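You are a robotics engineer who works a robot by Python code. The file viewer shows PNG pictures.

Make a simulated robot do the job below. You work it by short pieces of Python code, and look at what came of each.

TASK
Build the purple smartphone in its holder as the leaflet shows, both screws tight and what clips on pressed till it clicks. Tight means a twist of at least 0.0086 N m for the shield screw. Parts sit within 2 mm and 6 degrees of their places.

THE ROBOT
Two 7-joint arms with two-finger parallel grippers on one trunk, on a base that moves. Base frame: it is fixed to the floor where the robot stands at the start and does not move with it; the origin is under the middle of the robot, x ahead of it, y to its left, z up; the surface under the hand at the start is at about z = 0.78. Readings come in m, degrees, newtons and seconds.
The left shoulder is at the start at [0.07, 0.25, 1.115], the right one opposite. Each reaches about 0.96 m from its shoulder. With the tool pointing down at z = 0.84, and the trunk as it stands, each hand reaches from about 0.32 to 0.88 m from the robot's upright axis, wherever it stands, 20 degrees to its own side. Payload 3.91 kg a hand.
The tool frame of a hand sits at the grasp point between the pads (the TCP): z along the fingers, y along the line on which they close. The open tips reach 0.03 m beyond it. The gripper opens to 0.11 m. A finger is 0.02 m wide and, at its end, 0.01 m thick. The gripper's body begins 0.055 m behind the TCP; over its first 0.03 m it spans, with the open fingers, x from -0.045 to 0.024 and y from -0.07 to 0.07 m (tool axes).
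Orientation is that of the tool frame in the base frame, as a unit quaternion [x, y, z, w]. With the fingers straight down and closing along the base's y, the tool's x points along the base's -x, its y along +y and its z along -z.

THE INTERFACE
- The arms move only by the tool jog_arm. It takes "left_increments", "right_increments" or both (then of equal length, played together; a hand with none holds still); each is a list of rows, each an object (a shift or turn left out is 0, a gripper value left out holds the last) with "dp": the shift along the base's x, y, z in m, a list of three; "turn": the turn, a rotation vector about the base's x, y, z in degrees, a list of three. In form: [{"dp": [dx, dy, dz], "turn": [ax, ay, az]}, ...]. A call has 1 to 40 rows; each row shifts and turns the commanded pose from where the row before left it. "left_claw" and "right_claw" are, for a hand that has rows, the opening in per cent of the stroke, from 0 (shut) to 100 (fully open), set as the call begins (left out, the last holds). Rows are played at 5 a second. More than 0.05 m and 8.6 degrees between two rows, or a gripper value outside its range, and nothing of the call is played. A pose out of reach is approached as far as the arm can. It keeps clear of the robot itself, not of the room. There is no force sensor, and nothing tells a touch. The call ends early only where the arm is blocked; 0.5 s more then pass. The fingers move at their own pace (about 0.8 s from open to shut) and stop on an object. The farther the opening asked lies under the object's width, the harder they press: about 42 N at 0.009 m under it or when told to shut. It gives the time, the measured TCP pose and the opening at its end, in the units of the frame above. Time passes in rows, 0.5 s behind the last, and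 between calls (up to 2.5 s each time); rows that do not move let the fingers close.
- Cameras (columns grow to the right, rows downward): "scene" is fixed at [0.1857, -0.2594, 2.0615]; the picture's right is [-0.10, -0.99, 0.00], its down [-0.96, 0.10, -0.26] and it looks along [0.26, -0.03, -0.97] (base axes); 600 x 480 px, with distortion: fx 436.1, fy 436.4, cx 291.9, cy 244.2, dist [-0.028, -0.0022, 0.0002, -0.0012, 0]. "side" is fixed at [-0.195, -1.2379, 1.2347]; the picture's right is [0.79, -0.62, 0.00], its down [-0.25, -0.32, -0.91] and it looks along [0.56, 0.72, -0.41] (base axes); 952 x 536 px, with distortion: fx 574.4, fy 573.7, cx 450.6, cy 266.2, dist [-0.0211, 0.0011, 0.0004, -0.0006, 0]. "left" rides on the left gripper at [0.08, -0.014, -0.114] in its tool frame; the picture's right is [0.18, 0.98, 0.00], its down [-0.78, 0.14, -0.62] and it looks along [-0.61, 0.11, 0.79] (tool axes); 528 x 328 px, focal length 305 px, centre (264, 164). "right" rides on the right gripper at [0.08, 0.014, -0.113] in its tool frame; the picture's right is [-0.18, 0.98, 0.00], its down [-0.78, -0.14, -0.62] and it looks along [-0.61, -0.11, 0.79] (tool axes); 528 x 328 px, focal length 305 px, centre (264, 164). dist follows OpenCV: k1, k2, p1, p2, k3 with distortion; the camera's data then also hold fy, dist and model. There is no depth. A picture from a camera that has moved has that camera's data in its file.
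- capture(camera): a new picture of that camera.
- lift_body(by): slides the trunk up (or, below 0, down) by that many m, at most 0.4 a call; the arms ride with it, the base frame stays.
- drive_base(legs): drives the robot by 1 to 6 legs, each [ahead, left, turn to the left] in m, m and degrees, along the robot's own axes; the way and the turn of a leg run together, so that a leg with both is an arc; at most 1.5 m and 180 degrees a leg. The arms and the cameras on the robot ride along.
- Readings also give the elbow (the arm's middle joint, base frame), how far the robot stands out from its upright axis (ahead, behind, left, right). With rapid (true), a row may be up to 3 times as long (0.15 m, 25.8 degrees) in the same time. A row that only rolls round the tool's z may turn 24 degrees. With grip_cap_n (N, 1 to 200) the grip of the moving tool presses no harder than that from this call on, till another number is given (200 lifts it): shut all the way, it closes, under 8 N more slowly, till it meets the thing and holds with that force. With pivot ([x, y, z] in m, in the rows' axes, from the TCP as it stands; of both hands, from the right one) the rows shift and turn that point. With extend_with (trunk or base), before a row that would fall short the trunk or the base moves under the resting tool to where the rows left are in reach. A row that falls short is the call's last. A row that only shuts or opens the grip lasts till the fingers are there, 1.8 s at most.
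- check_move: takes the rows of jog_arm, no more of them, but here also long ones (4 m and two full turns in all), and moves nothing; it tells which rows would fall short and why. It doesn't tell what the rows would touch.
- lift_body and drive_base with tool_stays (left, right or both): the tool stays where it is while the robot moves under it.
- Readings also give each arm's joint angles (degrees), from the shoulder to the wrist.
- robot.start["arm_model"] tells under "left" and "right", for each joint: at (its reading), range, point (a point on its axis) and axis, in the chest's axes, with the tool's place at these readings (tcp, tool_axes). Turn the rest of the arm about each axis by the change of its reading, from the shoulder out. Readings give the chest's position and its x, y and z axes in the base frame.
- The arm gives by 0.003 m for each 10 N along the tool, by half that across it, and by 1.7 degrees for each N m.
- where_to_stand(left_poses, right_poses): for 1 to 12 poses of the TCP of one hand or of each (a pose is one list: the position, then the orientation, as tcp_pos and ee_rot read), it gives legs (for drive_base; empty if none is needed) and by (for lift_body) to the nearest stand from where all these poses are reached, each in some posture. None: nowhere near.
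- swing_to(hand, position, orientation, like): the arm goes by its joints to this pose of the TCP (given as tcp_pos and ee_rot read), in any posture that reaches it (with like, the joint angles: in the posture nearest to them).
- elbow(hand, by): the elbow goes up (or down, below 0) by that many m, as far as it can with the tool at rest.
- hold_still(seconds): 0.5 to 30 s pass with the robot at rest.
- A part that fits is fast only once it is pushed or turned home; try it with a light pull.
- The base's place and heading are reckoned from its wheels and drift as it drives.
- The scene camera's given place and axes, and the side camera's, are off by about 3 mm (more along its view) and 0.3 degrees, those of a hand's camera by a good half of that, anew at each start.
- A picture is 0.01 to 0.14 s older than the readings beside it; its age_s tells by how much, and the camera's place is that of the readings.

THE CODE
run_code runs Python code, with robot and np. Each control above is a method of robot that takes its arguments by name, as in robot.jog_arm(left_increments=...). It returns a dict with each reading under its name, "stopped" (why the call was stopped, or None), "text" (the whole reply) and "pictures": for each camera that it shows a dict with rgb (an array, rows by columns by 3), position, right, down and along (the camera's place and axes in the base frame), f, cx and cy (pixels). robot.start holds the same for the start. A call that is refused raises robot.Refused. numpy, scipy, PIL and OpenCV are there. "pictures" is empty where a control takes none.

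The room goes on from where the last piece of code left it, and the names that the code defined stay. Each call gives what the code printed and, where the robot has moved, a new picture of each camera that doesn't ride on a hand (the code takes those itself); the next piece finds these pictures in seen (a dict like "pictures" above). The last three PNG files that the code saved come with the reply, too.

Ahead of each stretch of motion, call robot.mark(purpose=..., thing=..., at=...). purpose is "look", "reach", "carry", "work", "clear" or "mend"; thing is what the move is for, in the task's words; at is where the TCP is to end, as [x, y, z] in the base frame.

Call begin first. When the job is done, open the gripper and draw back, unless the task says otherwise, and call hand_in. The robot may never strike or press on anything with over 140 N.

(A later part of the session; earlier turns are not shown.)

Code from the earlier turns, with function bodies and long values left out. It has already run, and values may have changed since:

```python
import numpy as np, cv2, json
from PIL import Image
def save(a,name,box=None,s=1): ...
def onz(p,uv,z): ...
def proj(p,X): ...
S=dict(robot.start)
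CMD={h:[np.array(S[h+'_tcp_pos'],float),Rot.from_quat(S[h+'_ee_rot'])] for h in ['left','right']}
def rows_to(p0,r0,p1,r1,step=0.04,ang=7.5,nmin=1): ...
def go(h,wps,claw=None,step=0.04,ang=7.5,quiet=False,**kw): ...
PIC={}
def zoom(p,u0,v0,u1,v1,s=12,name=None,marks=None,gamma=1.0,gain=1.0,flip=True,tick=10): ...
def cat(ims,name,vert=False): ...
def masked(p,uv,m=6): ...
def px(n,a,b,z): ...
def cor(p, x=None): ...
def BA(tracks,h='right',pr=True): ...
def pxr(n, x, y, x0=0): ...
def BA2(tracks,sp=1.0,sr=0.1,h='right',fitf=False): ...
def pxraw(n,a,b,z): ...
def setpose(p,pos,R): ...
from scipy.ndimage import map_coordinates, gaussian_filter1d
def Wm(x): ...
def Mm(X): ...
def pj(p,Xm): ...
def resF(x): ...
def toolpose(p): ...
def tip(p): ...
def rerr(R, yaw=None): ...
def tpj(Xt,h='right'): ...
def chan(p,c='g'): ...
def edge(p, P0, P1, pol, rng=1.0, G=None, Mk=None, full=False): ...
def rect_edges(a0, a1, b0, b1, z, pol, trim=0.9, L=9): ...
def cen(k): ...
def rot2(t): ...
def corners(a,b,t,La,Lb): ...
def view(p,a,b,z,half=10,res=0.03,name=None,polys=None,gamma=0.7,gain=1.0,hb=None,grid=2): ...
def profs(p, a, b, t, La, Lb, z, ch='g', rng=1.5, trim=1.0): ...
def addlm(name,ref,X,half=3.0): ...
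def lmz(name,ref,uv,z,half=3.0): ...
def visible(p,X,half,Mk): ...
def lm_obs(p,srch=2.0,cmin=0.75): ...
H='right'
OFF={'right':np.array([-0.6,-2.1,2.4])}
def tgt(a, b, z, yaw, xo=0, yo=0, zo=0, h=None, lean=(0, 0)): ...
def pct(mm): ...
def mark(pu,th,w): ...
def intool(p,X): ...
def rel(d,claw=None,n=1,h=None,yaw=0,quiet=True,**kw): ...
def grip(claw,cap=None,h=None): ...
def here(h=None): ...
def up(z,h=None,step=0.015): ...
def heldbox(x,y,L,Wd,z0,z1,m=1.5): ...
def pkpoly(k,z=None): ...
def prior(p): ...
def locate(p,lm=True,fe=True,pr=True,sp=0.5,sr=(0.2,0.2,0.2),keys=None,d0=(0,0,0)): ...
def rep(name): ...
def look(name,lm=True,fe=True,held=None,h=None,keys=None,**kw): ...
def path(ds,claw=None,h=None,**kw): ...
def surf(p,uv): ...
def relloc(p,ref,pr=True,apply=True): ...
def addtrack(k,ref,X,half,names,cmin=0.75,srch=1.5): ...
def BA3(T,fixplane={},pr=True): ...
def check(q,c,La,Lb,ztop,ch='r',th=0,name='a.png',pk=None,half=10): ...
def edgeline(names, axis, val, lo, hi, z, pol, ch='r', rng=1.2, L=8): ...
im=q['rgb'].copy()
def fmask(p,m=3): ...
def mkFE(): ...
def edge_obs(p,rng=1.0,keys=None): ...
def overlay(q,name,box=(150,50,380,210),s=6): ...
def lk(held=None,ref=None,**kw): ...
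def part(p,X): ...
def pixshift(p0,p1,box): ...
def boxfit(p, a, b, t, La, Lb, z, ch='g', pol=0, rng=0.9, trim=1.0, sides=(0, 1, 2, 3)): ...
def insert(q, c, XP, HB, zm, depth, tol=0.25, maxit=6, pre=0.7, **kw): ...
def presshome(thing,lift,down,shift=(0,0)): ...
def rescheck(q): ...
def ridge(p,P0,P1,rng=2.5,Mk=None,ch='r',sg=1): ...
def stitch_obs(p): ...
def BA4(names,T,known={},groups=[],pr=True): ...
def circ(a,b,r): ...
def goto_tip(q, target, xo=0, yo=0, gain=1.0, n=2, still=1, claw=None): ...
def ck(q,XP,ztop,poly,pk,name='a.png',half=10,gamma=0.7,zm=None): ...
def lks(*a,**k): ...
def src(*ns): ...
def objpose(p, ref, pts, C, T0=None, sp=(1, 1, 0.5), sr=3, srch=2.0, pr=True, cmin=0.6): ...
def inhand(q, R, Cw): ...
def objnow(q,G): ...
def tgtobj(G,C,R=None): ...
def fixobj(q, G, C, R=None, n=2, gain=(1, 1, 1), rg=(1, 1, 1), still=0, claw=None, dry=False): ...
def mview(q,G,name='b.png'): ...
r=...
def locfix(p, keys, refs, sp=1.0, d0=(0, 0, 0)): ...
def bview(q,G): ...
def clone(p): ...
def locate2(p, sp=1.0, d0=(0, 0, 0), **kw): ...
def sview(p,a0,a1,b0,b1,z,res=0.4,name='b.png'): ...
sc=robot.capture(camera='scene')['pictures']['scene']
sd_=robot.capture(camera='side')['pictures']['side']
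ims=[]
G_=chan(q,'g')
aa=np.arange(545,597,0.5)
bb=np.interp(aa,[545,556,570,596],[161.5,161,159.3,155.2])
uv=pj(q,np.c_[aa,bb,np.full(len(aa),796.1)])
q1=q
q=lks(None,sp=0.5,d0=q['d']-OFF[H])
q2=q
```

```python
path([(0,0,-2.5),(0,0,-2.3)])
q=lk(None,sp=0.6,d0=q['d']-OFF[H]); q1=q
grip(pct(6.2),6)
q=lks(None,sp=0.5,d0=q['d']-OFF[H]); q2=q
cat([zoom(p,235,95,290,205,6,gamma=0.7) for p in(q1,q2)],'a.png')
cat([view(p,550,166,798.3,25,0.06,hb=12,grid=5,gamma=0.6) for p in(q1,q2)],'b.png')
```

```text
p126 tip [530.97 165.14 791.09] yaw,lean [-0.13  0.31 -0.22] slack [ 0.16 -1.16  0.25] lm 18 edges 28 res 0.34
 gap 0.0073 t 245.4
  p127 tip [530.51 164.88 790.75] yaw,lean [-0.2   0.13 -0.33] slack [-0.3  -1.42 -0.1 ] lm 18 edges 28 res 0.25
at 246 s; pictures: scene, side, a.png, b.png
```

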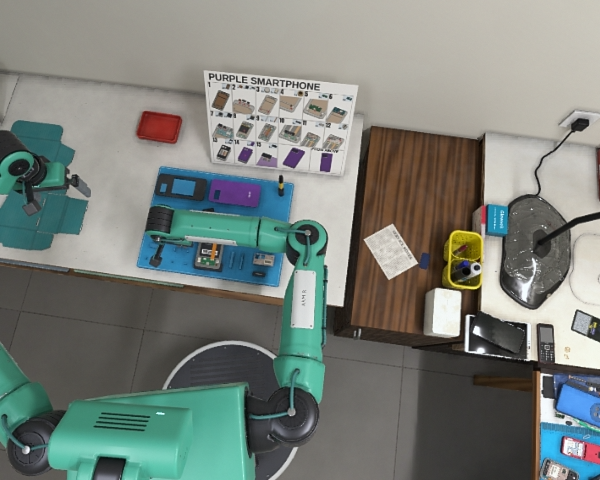

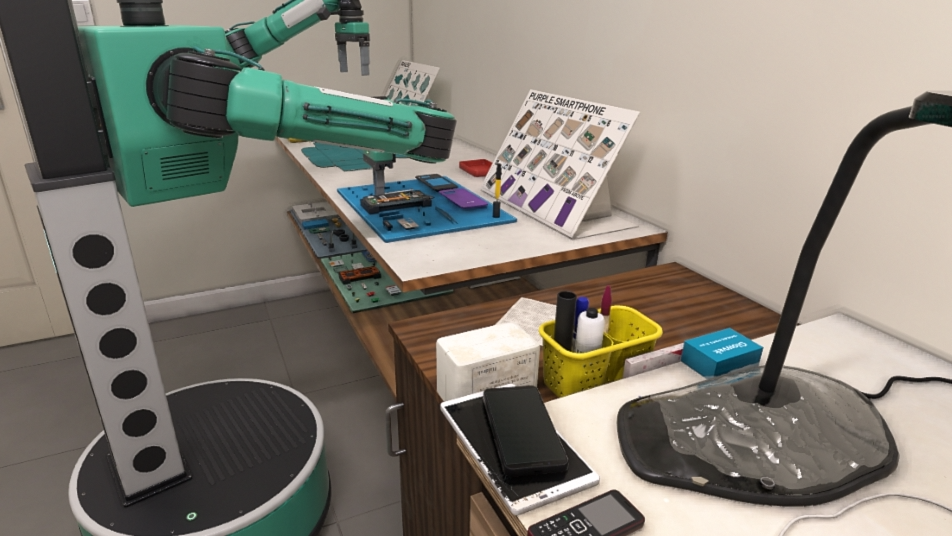

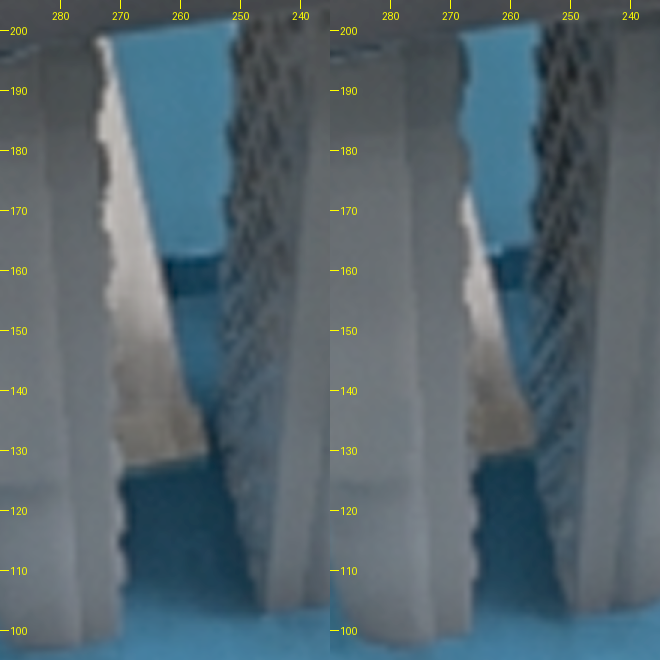

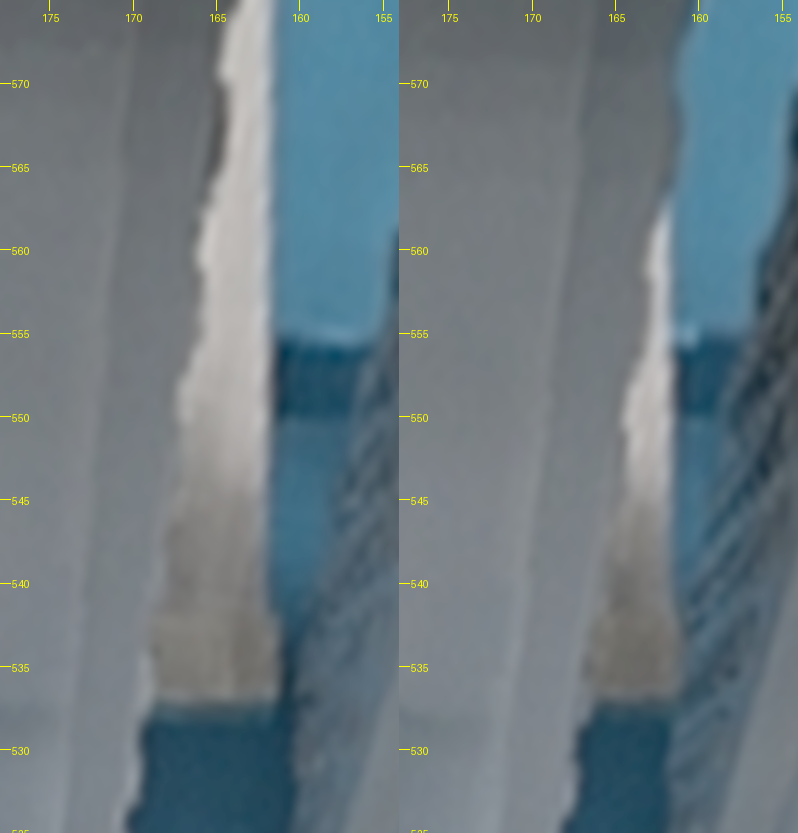

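```python
XPV=intool(q,[535.4,164.9,797.2]); print(XPV); OFF[H]=q['d'].copy(); LW=87.4; BW=165.0
def wP(Pa,Pz,tau): return tgt(Pa,BW,Pz,0,XPV[0],0,XPV[2]-30,lean=(-tau,0))
def wE(Ea,Ez,al,tau): return wP(Ea-LW*np.cos(np.radians(al)),Ez+LW*np.sin(np.radians(al)),tau)
def wr(r,al,tau):
    a_=np.radians(al); return wP(556.4-r*np.cos(a_)+0.7*np.sin(a_),796.1+r*np.sin(a_)+0.7*np.cos(a_),tau)
W1=[wE(622.8,803,0,0)+(0.006,),wE(592,807,20,20),wE(555,804,40,40),wE(552.5,797,40,40),wE(553,792.5,40,40)]
W2=[wE(556.4-1.1*np.sin(np.radians(al)),791.5,al,40-(al-40)*40/90) for al in(40,46,52,58,64,70,76)]
def rowsof(wps,step=0.04,ang=7.5):
    p0,r0=CMD[H]; rows=[]
    for w in wps:
        rows+=rows_to(p0,r0,np.array(w[0]),w[1],w[2] if len(w)>2 else step,ang); p0,r0=np.array(w[0]),w[1]
    return rows
print(robot.check_move(right_increments=rowsof(W1+W2))['text'])
mark('mend','white flex cable',wr(78,177.5,0))
go(H,W1)
q=lks(None,sp=1.3); print([l[0] for l in q['lo']]); print('pivot',part(q,XPV).round(2),'free end',part(q,XPV+[-LW,0,0]).round(2),S['right_joint angles'])
save(q['rgb'],'a.png',s=2)
sd_=robot.capture(camera='side')['pictures']['side']; zoom(sd_,330,130,440,215,10,'c.png',flip=False)
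```

```text
[-4.9074  0.0033 23.5591]
every row is in reach
right t 248.0 pos [0.5218 0.0434 0.869 ] err mm [1.5 0.1 0.3] rot err [-0.41  0.35  0.15] gap 0.0073 stopped None
  p128 tip [479.2  165.41 847.08] yaw,lean [ -0.04 -36.81  -0.08] slack [1.05 0.41 0.18] lm 15 edges 24 res 0.33
['scr4', 'post1', 'kc1', 'kusb', 'kb1', 'kb2', 'kvib', 'kmic_9', 'kvib_9', 'kb3b_9', 'kb4_9', 'kc1_9', 'kb1_9', 'kb2_9', 'kr1_9']
pivot [487.1  165.41 848.86] free end [554.07 165.22 792.7 ] [73.4, 11.0, -79.3, 75.9, -68.3, 101.1, -98.2]
at 249 s; pictures: scene, side, a.png, c.png
```

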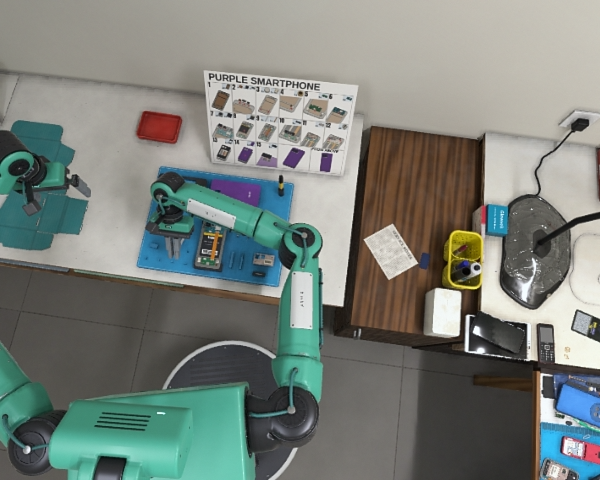

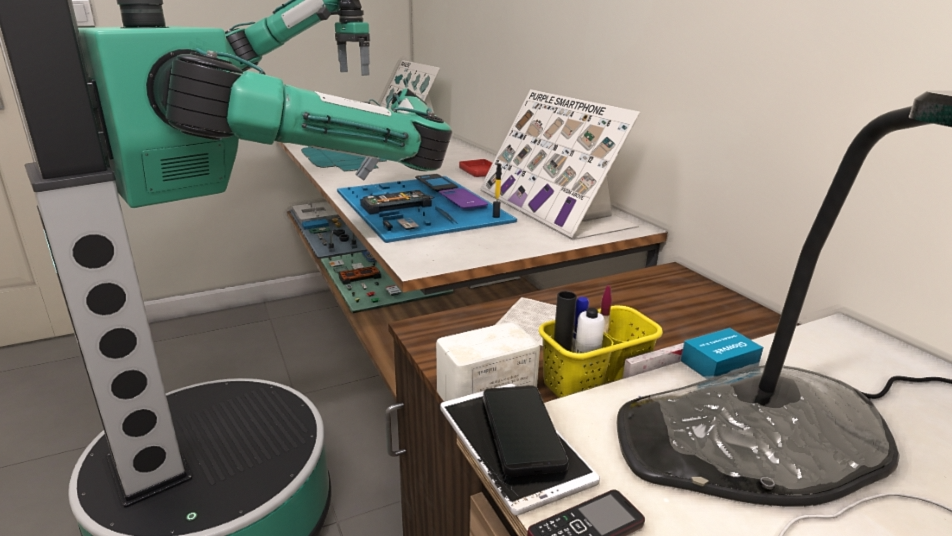

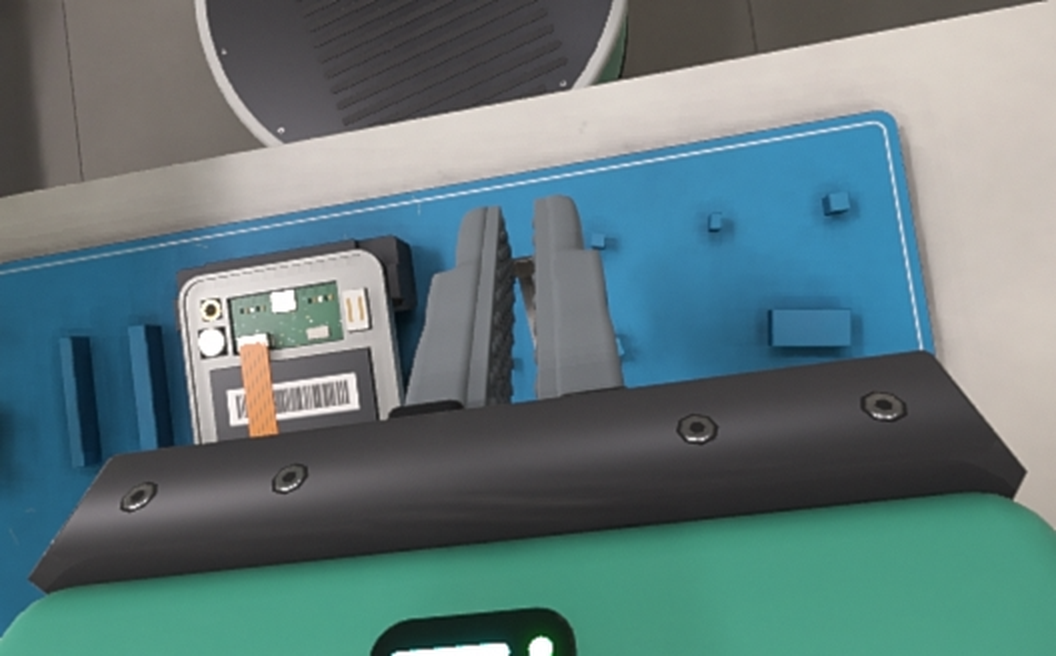

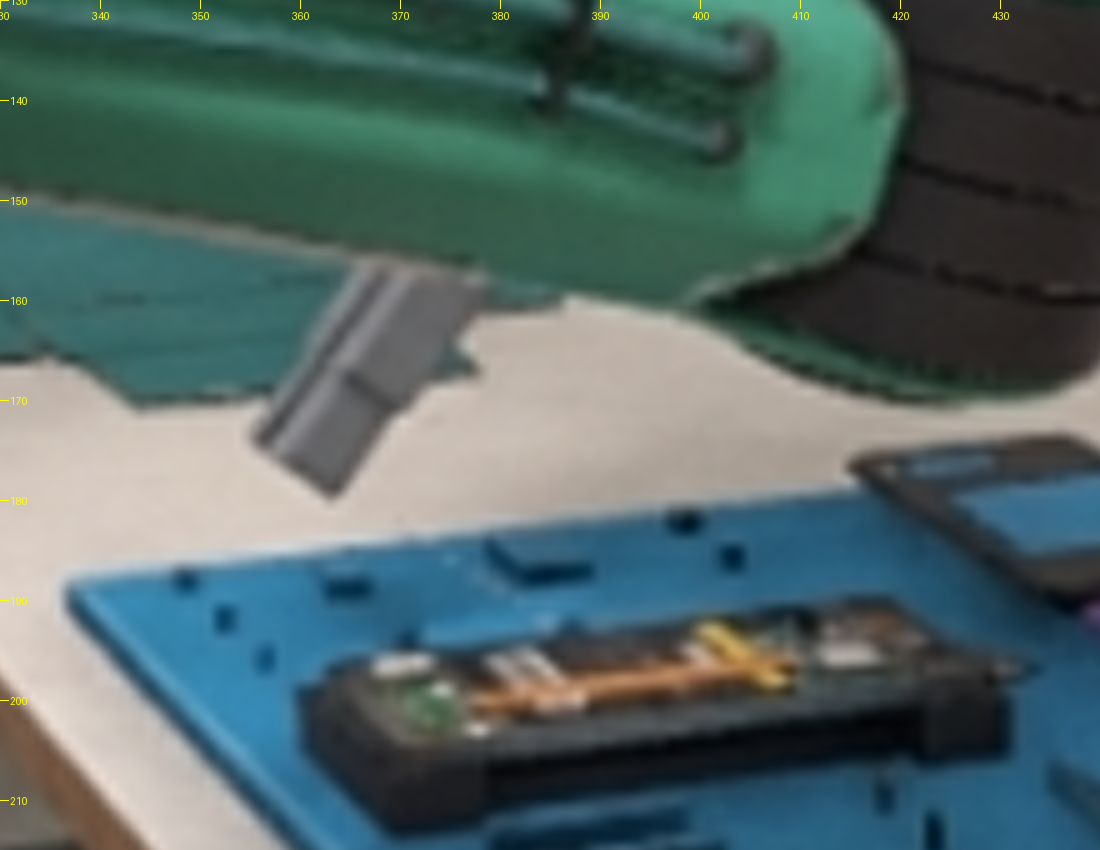

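```python
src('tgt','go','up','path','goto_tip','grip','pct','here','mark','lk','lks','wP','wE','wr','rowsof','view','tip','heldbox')
print(len(W2)); 
for w in W2: print(np.round(Mm(w[0]),1) if False else w[0], len(w))
print(OFF, here())
```

```text
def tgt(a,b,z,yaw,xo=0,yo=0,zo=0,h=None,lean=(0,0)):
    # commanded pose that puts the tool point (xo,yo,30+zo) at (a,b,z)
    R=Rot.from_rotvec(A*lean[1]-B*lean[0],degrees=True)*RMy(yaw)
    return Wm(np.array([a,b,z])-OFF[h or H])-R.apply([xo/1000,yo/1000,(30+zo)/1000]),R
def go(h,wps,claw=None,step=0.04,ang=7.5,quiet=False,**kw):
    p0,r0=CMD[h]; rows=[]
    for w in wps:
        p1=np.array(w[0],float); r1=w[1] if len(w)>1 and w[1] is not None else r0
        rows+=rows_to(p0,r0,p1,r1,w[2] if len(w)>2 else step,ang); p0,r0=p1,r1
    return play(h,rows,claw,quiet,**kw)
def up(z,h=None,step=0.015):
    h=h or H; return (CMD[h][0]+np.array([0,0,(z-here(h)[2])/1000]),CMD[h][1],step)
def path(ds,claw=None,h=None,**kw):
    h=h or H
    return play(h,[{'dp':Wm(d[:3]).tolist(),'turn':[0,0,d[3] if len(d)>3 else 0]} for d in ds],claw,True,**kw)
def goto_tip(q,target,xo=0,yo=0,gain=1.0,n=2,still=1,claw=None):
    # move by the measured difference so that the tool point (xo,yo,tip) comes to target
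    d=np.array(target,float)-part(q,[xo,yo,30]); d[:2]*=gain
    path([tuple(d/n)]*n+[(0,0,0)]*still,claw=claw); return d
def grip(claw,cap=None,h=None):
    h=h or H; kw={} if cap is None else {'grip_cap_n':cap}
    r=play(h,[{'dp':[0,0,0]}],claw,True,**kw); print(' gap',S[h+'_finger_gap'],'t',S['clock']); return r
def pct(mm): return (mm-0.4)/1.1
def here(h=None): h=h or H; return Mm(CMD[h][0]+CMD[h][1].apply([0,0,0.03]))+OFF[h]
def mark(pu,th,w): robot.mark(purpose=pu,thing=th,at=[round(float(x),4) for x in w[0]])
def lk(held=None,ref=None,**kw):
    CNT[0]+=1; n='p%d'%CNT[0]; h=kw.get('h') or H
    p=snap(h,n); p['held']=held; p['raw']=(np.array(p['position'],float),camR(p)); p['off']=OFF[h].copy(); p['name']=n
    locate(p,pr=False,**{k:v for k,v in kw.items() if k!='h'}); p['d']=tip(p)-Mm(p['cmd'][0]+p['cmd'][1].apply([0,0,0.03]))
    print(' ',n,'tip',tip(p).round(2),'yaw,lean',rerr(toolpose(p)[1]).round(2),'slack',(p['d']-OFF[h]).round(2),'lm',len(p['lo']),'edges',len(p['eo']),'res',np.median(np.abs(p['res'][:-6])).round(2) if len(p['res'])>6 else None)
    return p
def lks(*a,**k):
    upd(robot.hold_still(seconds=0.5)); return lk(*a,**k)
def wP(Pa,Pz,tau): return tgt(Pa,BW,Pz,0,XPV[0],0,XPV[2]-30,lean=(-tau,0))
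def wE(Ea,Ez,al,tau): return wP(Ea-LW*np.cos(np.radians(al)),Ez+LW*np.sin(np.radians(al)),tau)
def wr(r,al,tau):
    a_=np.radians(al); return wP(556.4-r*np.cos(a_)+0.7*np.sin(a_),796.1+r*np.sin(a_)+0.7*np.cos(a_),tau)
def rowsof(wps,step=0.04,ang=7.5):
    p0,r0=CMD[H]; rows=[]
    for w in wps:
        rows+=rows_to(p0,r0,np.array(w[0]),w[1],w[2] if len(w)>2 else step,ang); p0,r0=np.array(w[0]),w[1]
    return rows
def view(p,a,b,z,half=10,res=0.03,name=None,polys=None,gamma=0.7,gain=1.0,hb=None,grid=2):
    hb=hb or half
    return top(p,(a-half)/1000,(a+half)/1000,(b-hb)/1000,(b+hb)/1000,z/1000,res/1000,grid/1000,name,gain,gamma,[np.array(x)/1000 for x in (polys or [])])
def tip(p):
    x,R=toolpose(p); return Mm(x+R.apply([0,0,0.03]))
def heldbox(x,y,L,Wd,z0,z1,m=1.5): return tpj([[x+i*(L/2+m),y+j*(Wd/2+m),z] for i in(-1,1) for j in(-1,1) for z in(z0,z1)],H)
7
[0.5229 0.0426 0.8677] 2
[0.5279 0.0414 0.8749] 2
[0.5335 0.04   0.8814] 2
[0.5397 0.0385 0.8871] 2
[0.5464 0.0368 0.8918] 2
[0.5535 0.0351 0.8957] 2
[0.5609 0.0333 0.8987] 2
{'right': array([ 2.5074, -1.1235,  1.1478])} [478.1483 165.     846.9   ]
at 249 s; pictures: none, as the robot has not moved
```

```python
p129=lk(held=p128.get('held'))
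from PIL import Image
im=Image.fromarray(p129['rgb']).resize((1056,656),Image.LANCZOS); im.save('/tmp/a.png')
r=robot.capture(camera='side'); s=r['pictures']['side']
Image.fromarray(s['rgb']).save('/tmp/b.png')
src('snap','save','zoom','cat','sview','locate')
```

```text
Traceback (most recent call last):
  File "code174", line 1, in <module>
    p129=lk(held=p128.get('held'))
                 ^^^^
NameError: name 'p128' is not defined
at 249 s; pictures: none, as the robot has not moved
```

```python
q=PIC['p128']
zoom(q,0,0,528,328,2,'a.png',tick=50)
s=robot.capture(camera='side')['pictures']['side']
u=proj(s,Wm(np.array([[530,165,820.]])))[0]; print(u)
zoom(s,int(u[0])-70,int(u[1])-50,int(u[0])+70,int(u[1])+40,7,'b.png',flip=False)
print(S['right_tcp_pos'] if 'right_tcp_pos' in S else list(S.keys()))
```

```text
377.31323324140214
Traceback (most recent call last):
  File "code176", line 5, in <module>
    zoom(s,int(u[0])-70,int(u[1])-50,int(u[0])+70,int(u[1])+40,7,'b.png',flip=False)
               ~^^^
IndexError: invalid index to scalar variable.
at 249 s; pictures: a.png
```

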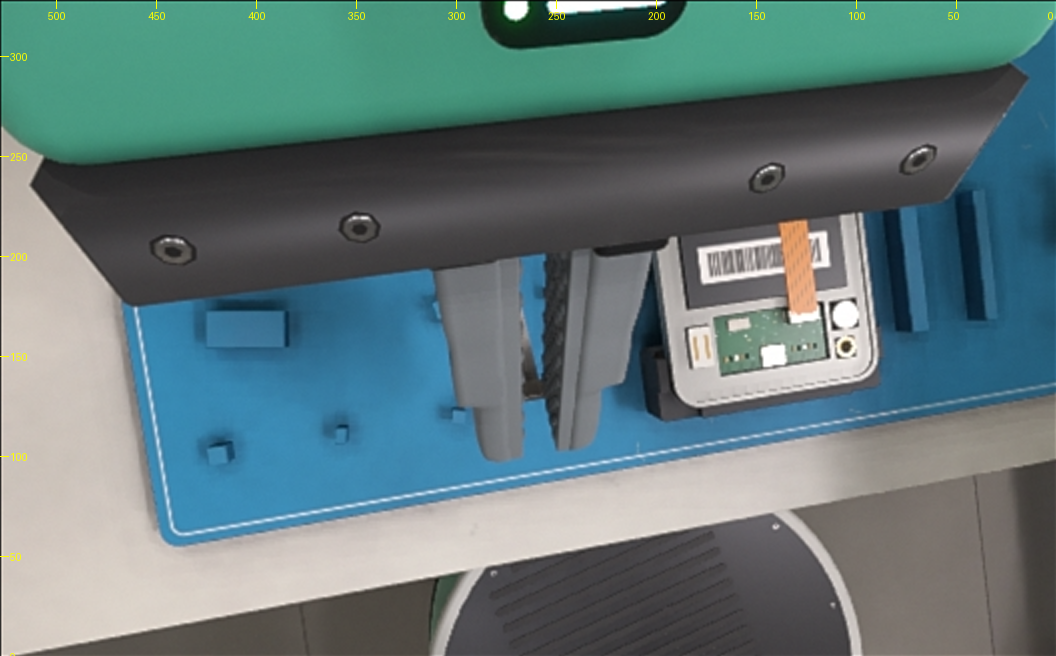

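```python
def side(a,b,z,hw=70,hh=45,s_=7,name='b.png',marks=None):
    s=robot.capture(camera='side')['pictures']['side']
    u=np.ravel(proj(s,Wm(np.array([a,b,z],float))))
    mk_=[np.ravel(proj(s,Wm(np.array(m,float)))) for m in (marks or [])]
    zoom(s,int(u[0])-hw,int(u[1])-hh,int(u[0])+hw,int(u[1])+hh,s_,name,flip=False,marks=mk_); return s
side(530,165,820,marks=[(487.1,165.4,848.9),(554.1,165.2,792.7)])
print(S['text'])
```

```text
clock: 248.5
left_tcp_pos: [0.6194, 0.2504, 1.1093]
left_ee_rot: [0.001, 1.0, 0.0, -0.001]
left_finger_gap: 0.1102
left_joint angles: [93.6, 40.0, -66.6, 89.4, 92.7, -115.7, 50.5]
left_elbow: [0.3865, 0.4918, 1.1415]
right_tcp_pos: [0.5218, 0.0433, 0.8692]
right_ee_rot: [0.113, 0.933, 0.037, -0.341]
right_finger_gap: 0.0073
right_joint angles: [73.4, 11.0, -79.3, 75.9, -68.3, 101.1, -98.2]
right_elbow: [0.4495, -0.3061, 1.0051]
trunk travel left (down, up): [-0.55, 0.39]
robot x, y, heading: [-0.0026, -0.0034, -0.0]
stands out: [0.706, 0.29, 0.579, 0.383]
chest position: [0.0063, 0.0006, 1.1125]
chest axes: [[1.0, 0.0, -0.0046], [0.0, 1.0, -0.001], [0.0046, 0.001, 1.0]]
at 249 s; pictures: b.png
```

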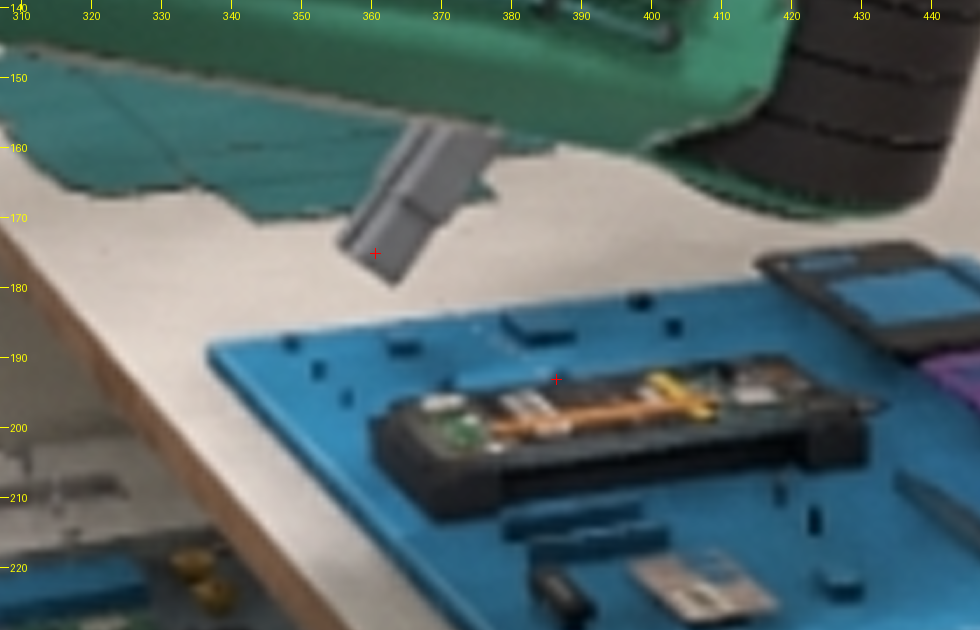

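```python
mark('mend','white flex cable',W2[-1])
go(H,W2)
q=lks(held=None)
zoom(q,150,40,400,260,4,'a.png',tick=50)
side(545,165,835,marks=[tuple(part(q,XPV)),(556,165.2,791.7)])
print(part(q,XPV))
```

```text
right t 250.4 pos [0.5615 0.0323 0.8993] err mm [ 0.6 -1.   0.6] rot err [-0.09 -0.15  0.19] gap 0.0073 stopped None
  p129 tip [526.94 165.6  872.7 ] yaw,lean [  0.16 -22.75  -0.03] slack [-0.15  0.6   0.28] lm 29 edges 44 res 0.44
[533.9992 165.6237 876.6616]
at 251 s; pictures: scene, side, a.png, b.png
```

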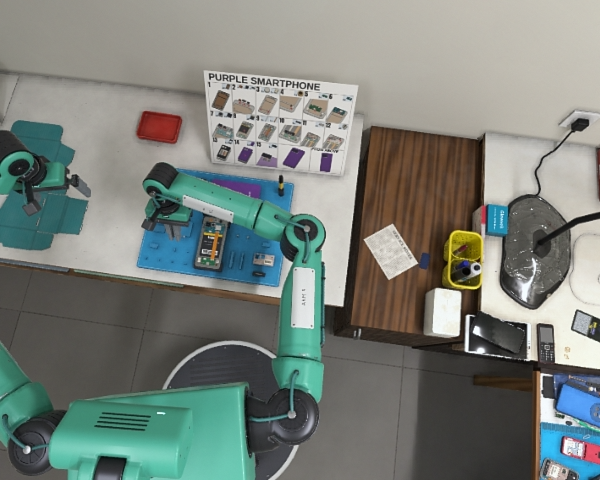

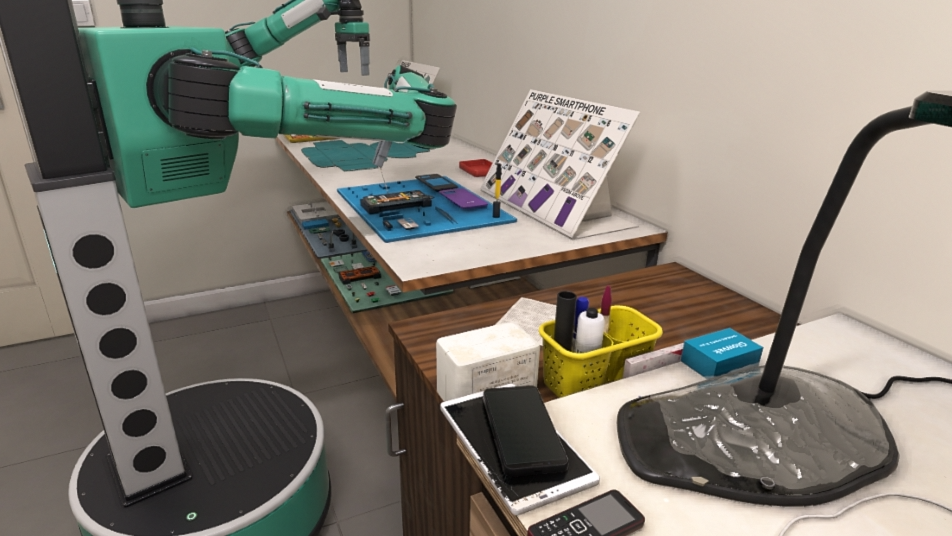

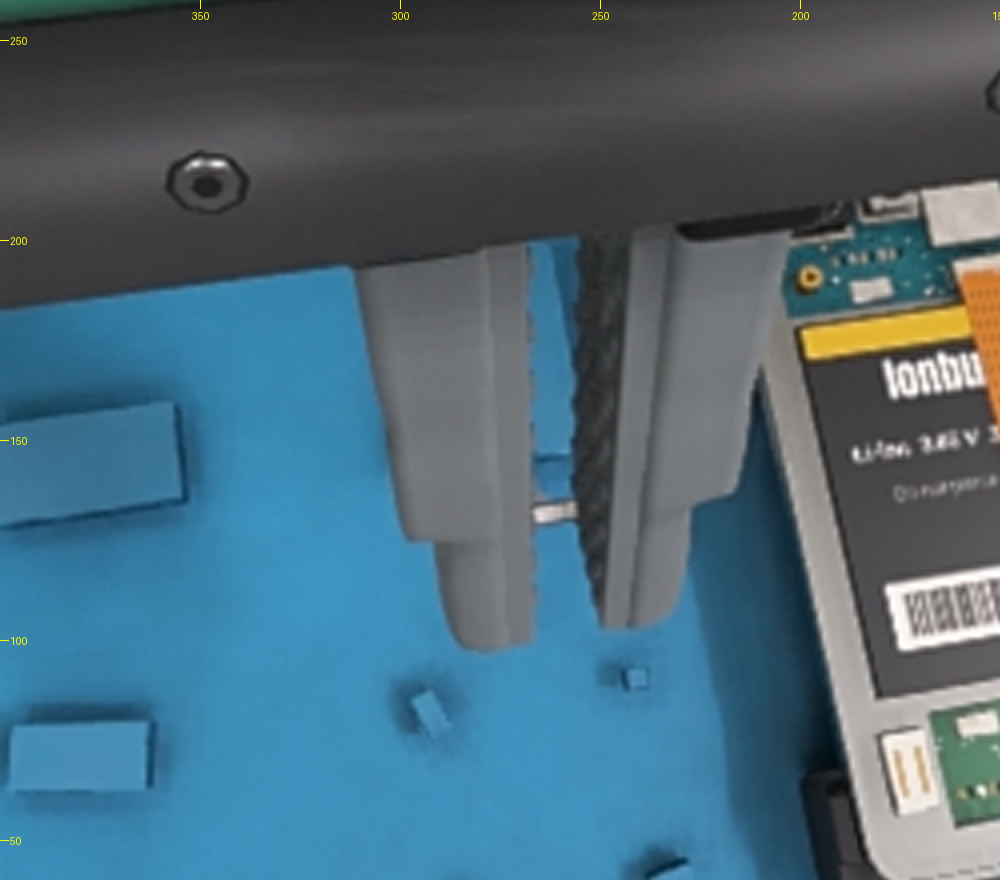

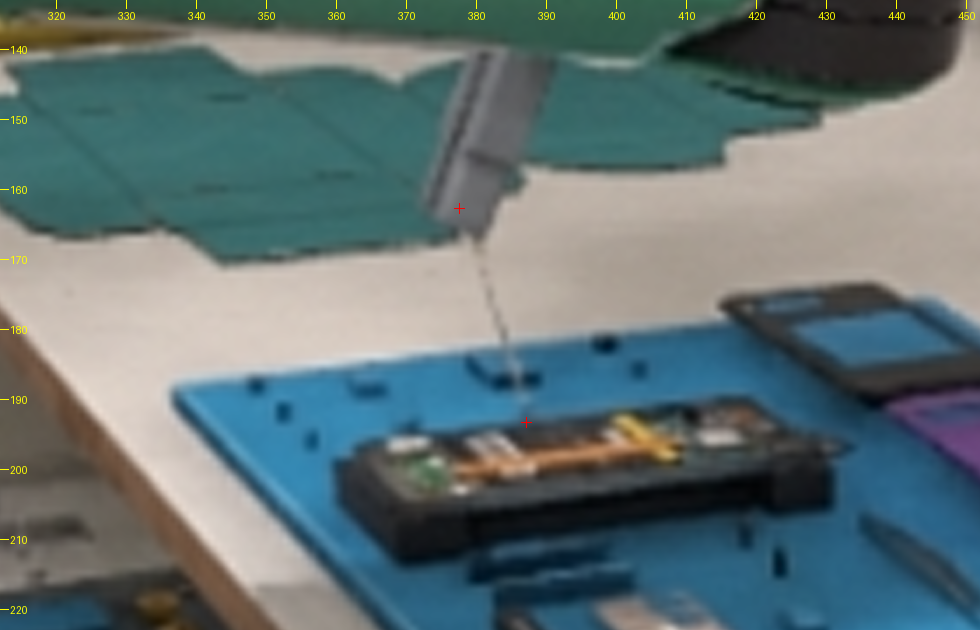

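```python
tau=lambda al: max(0,40-(al-40)*40/90)
W3=[wE(556.4-1.1*np.sin(np.radians(al)),791.5,al,tau(al)) for al in (83,90)]
W3+=[wr(r_,al,tau(al)) for r_,al in ((82.4,97),(82,105),(81.7,112),(81.5,120),(81,127),(80.5,135))]
print(robot.check_move(right_increments=rowsof(W3))['text'][:300])
for w in W3: print(Mm(w[0]+w[1].apply(np.array(XPV)/1000)).round(1)+OFF[H])
```

```text
every row is in reach
[544.6074 164.9765 878.2478]
[555.3074 164.9765 878.9478]
[567.1074 164.9765 877.8478]
[578.3074 164.9765 875.1478]
[587.6074 164.9765 871.5478]
[597.7074 164.9765 866.3478]
[605.7074 164.9765 860.3478]
[613.8074 164.9765 852.5478]
at 251 s; pictures: scene, side
```

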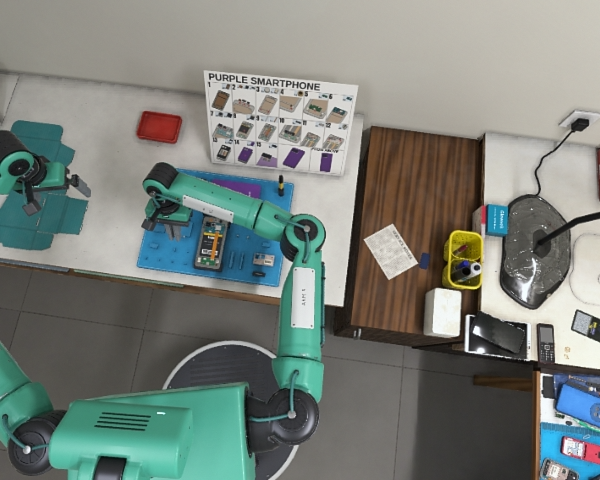

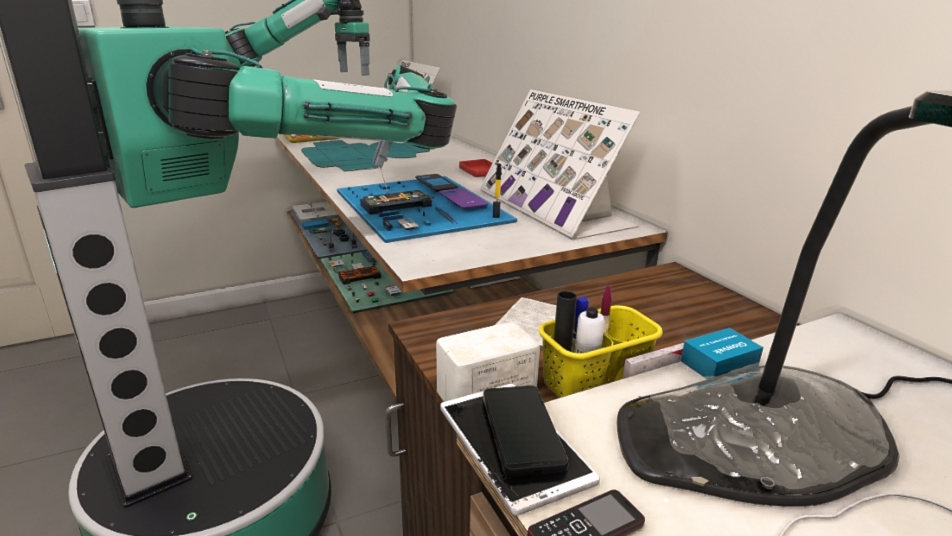

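```python
mark('mend','white flex cable',W3[-1])
go(H,W3)
q=lks(held=None)
zoom(q,150,0,400,260,4,'a.png',tick=50)
side(575,165,835,marks=[tuple(part(q,XPV)),(556.4,165.2,796.1)])
print(part(q,XPV))
```

```text
right t 252.9 pos [0.6309 0.0159 0.8762] err mm [ 2.4 -0.8  1.3] rot err [-0.21  0.14  0.02] gap 0.0073 stopped None
  p130 tip [609.48 165.56 846.63] yaw,lean [-0.11  0.11 -0.07] slack [0.57 0.56 0.55] lm 6 edges 32 res 0.51
[614.3763 165.5621 853.0814]
at 253 s; pictures: scene, side, a.png, b.png
```

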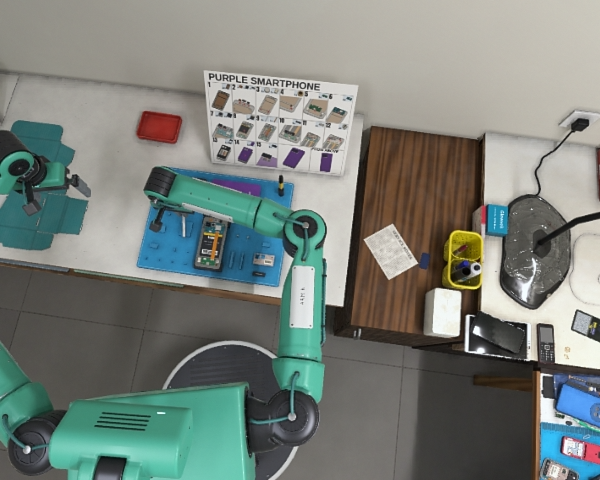

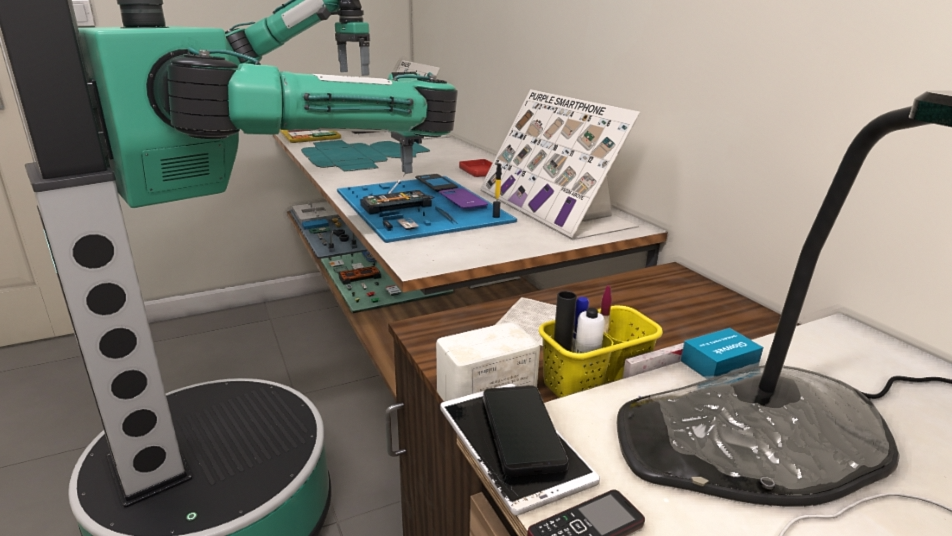

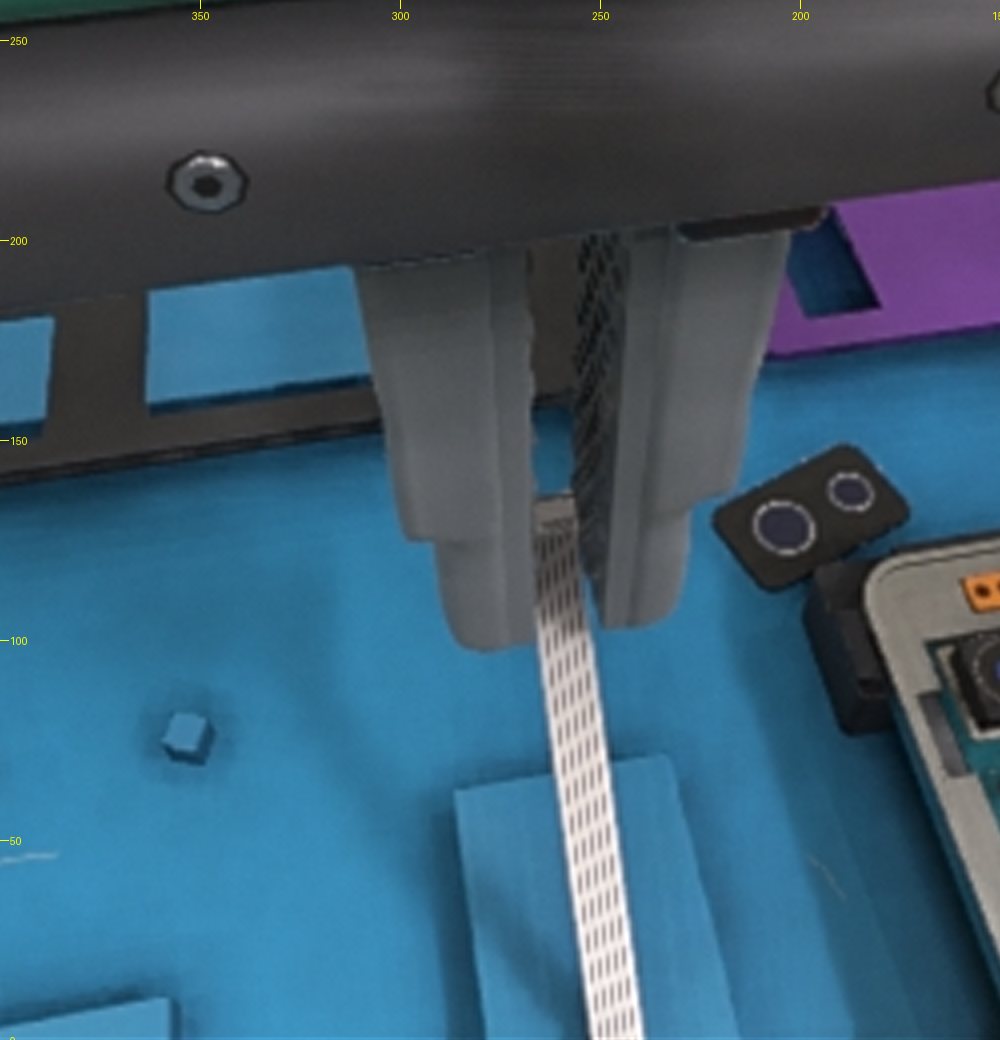

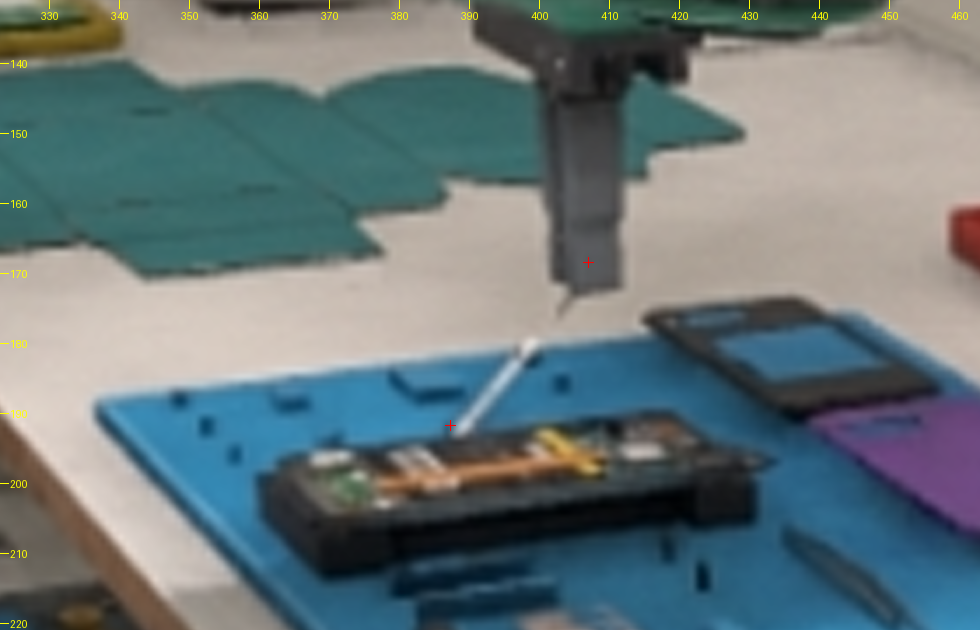

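```python
OFF[H]=q['d'].copy()
W4=[wr(r_,al,0) for r_,al in ((80,142),(79.5,150),(78,158),(76,165),(73,172),(70,178.3))]
mark('mend','white flex cable',W4[-1])
go(H,W4)
q=lks(held=None)
zoom(q,150,0,400,260,4,'a.png',tick=50)
side(585,165,805,marks=[tuple(part(q,XPV)),(556.4,165.2,796.1)])
print(part(q,XPV))
```

```text
right t 254.9 pos [0.6415 0.0134 0.8207] err mm [1.5 0.1 1.4] rot err [-0.23  0.03  0.02] gap 0.0073 stopped None
  p131 tip [620.6  165.09 790.96] yaw,lean [-0.11  0.09 -0.14] slack [-0.88  0.09 -0.08] lm 5 edges 21 res 0.29
[625.4997 165.1044 797.4089]
at 255 s; pictures: scene, side, a.png, b.png
```

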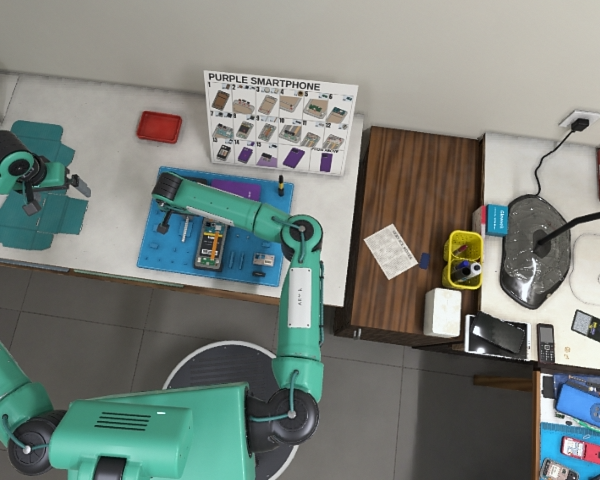

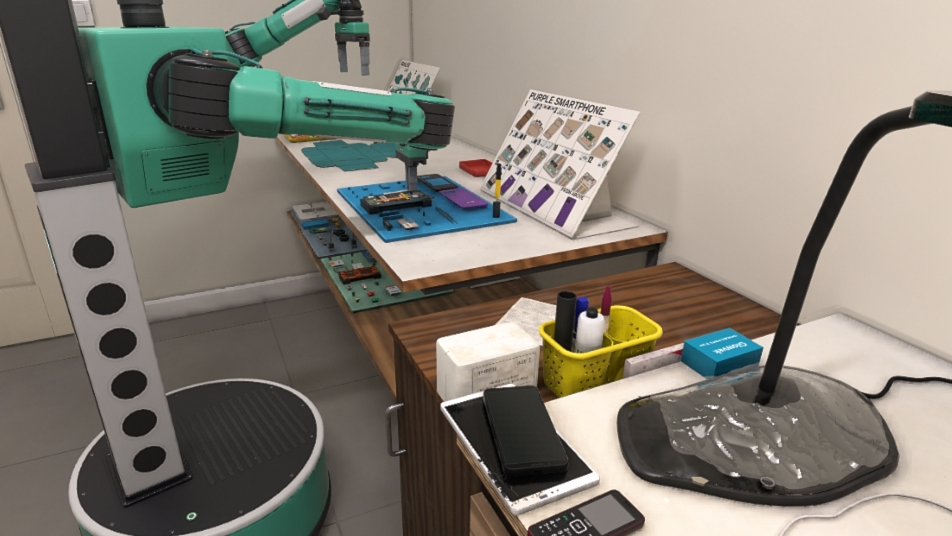

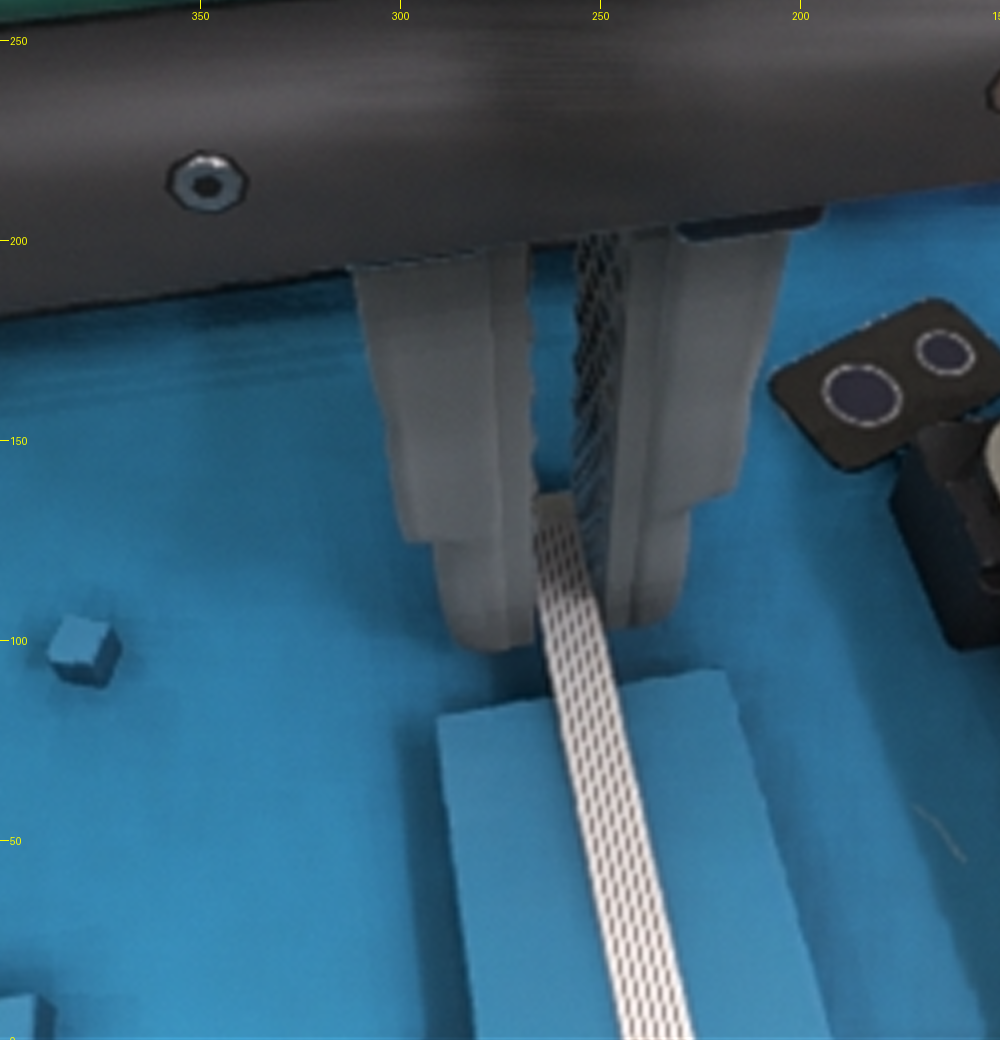

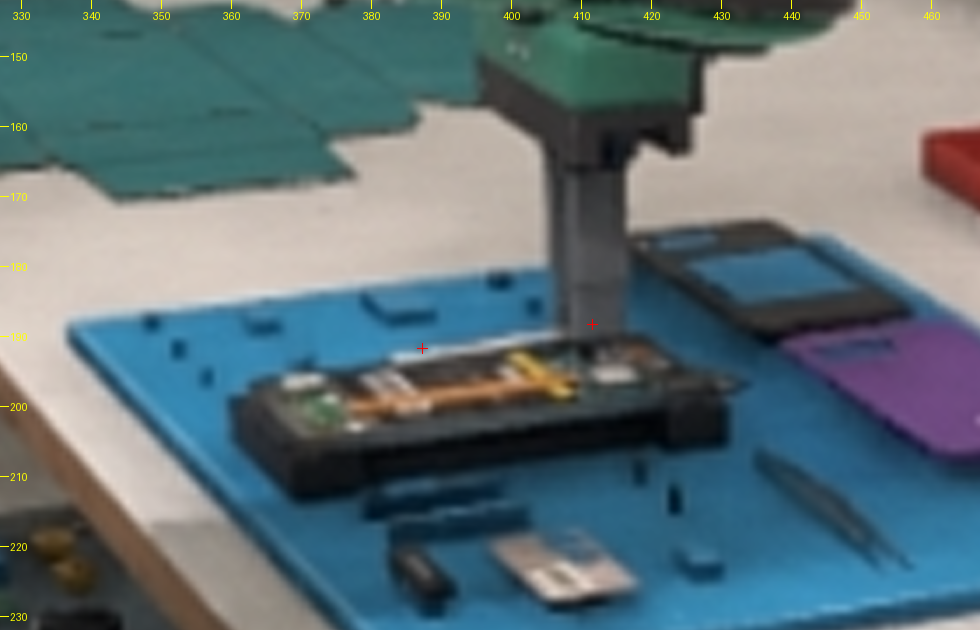

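```python
grip(pct(15))
w=tgt(583.5,165,822,-90,8,0)
mark('mend','white flex cable',w)
go(H,[up(806,step=0.008)])
go(H,[tgt(610,163,826,-25),w],claw=pct(97),ang=8.4)
q=lks(held=None)
zoom(q,0,0,528,328,2,'a.png',tick=50)
view(q,584,160,796.4,half=70,hb=35,res=0.14,name='b.png',grid=10)
```

```text
gap 0.0142 t 256.0
right t 256.8 pos [0.6409 0.0137 0.8343] err mm [ 0.9  0.4 -0. ] rot err [-0.21  0.14  0.02] gap 0.0142 stopped None
right t 259.4 pos [0.6026 0.0153 0.8504] err mm [1.3 0.7 0.1] rot err [-0.03  0.41 -0.01] gap 0.0958 stopped None
  p132 tip [582.18 155.89 821.06] yaw,lean [-90.07  -0.27   0.03] slack [-1.32 -1.11 -0.94] lm 8 edges 18 res 0.42
at 260 s; pictures: scene, side, a.png, b.png
```

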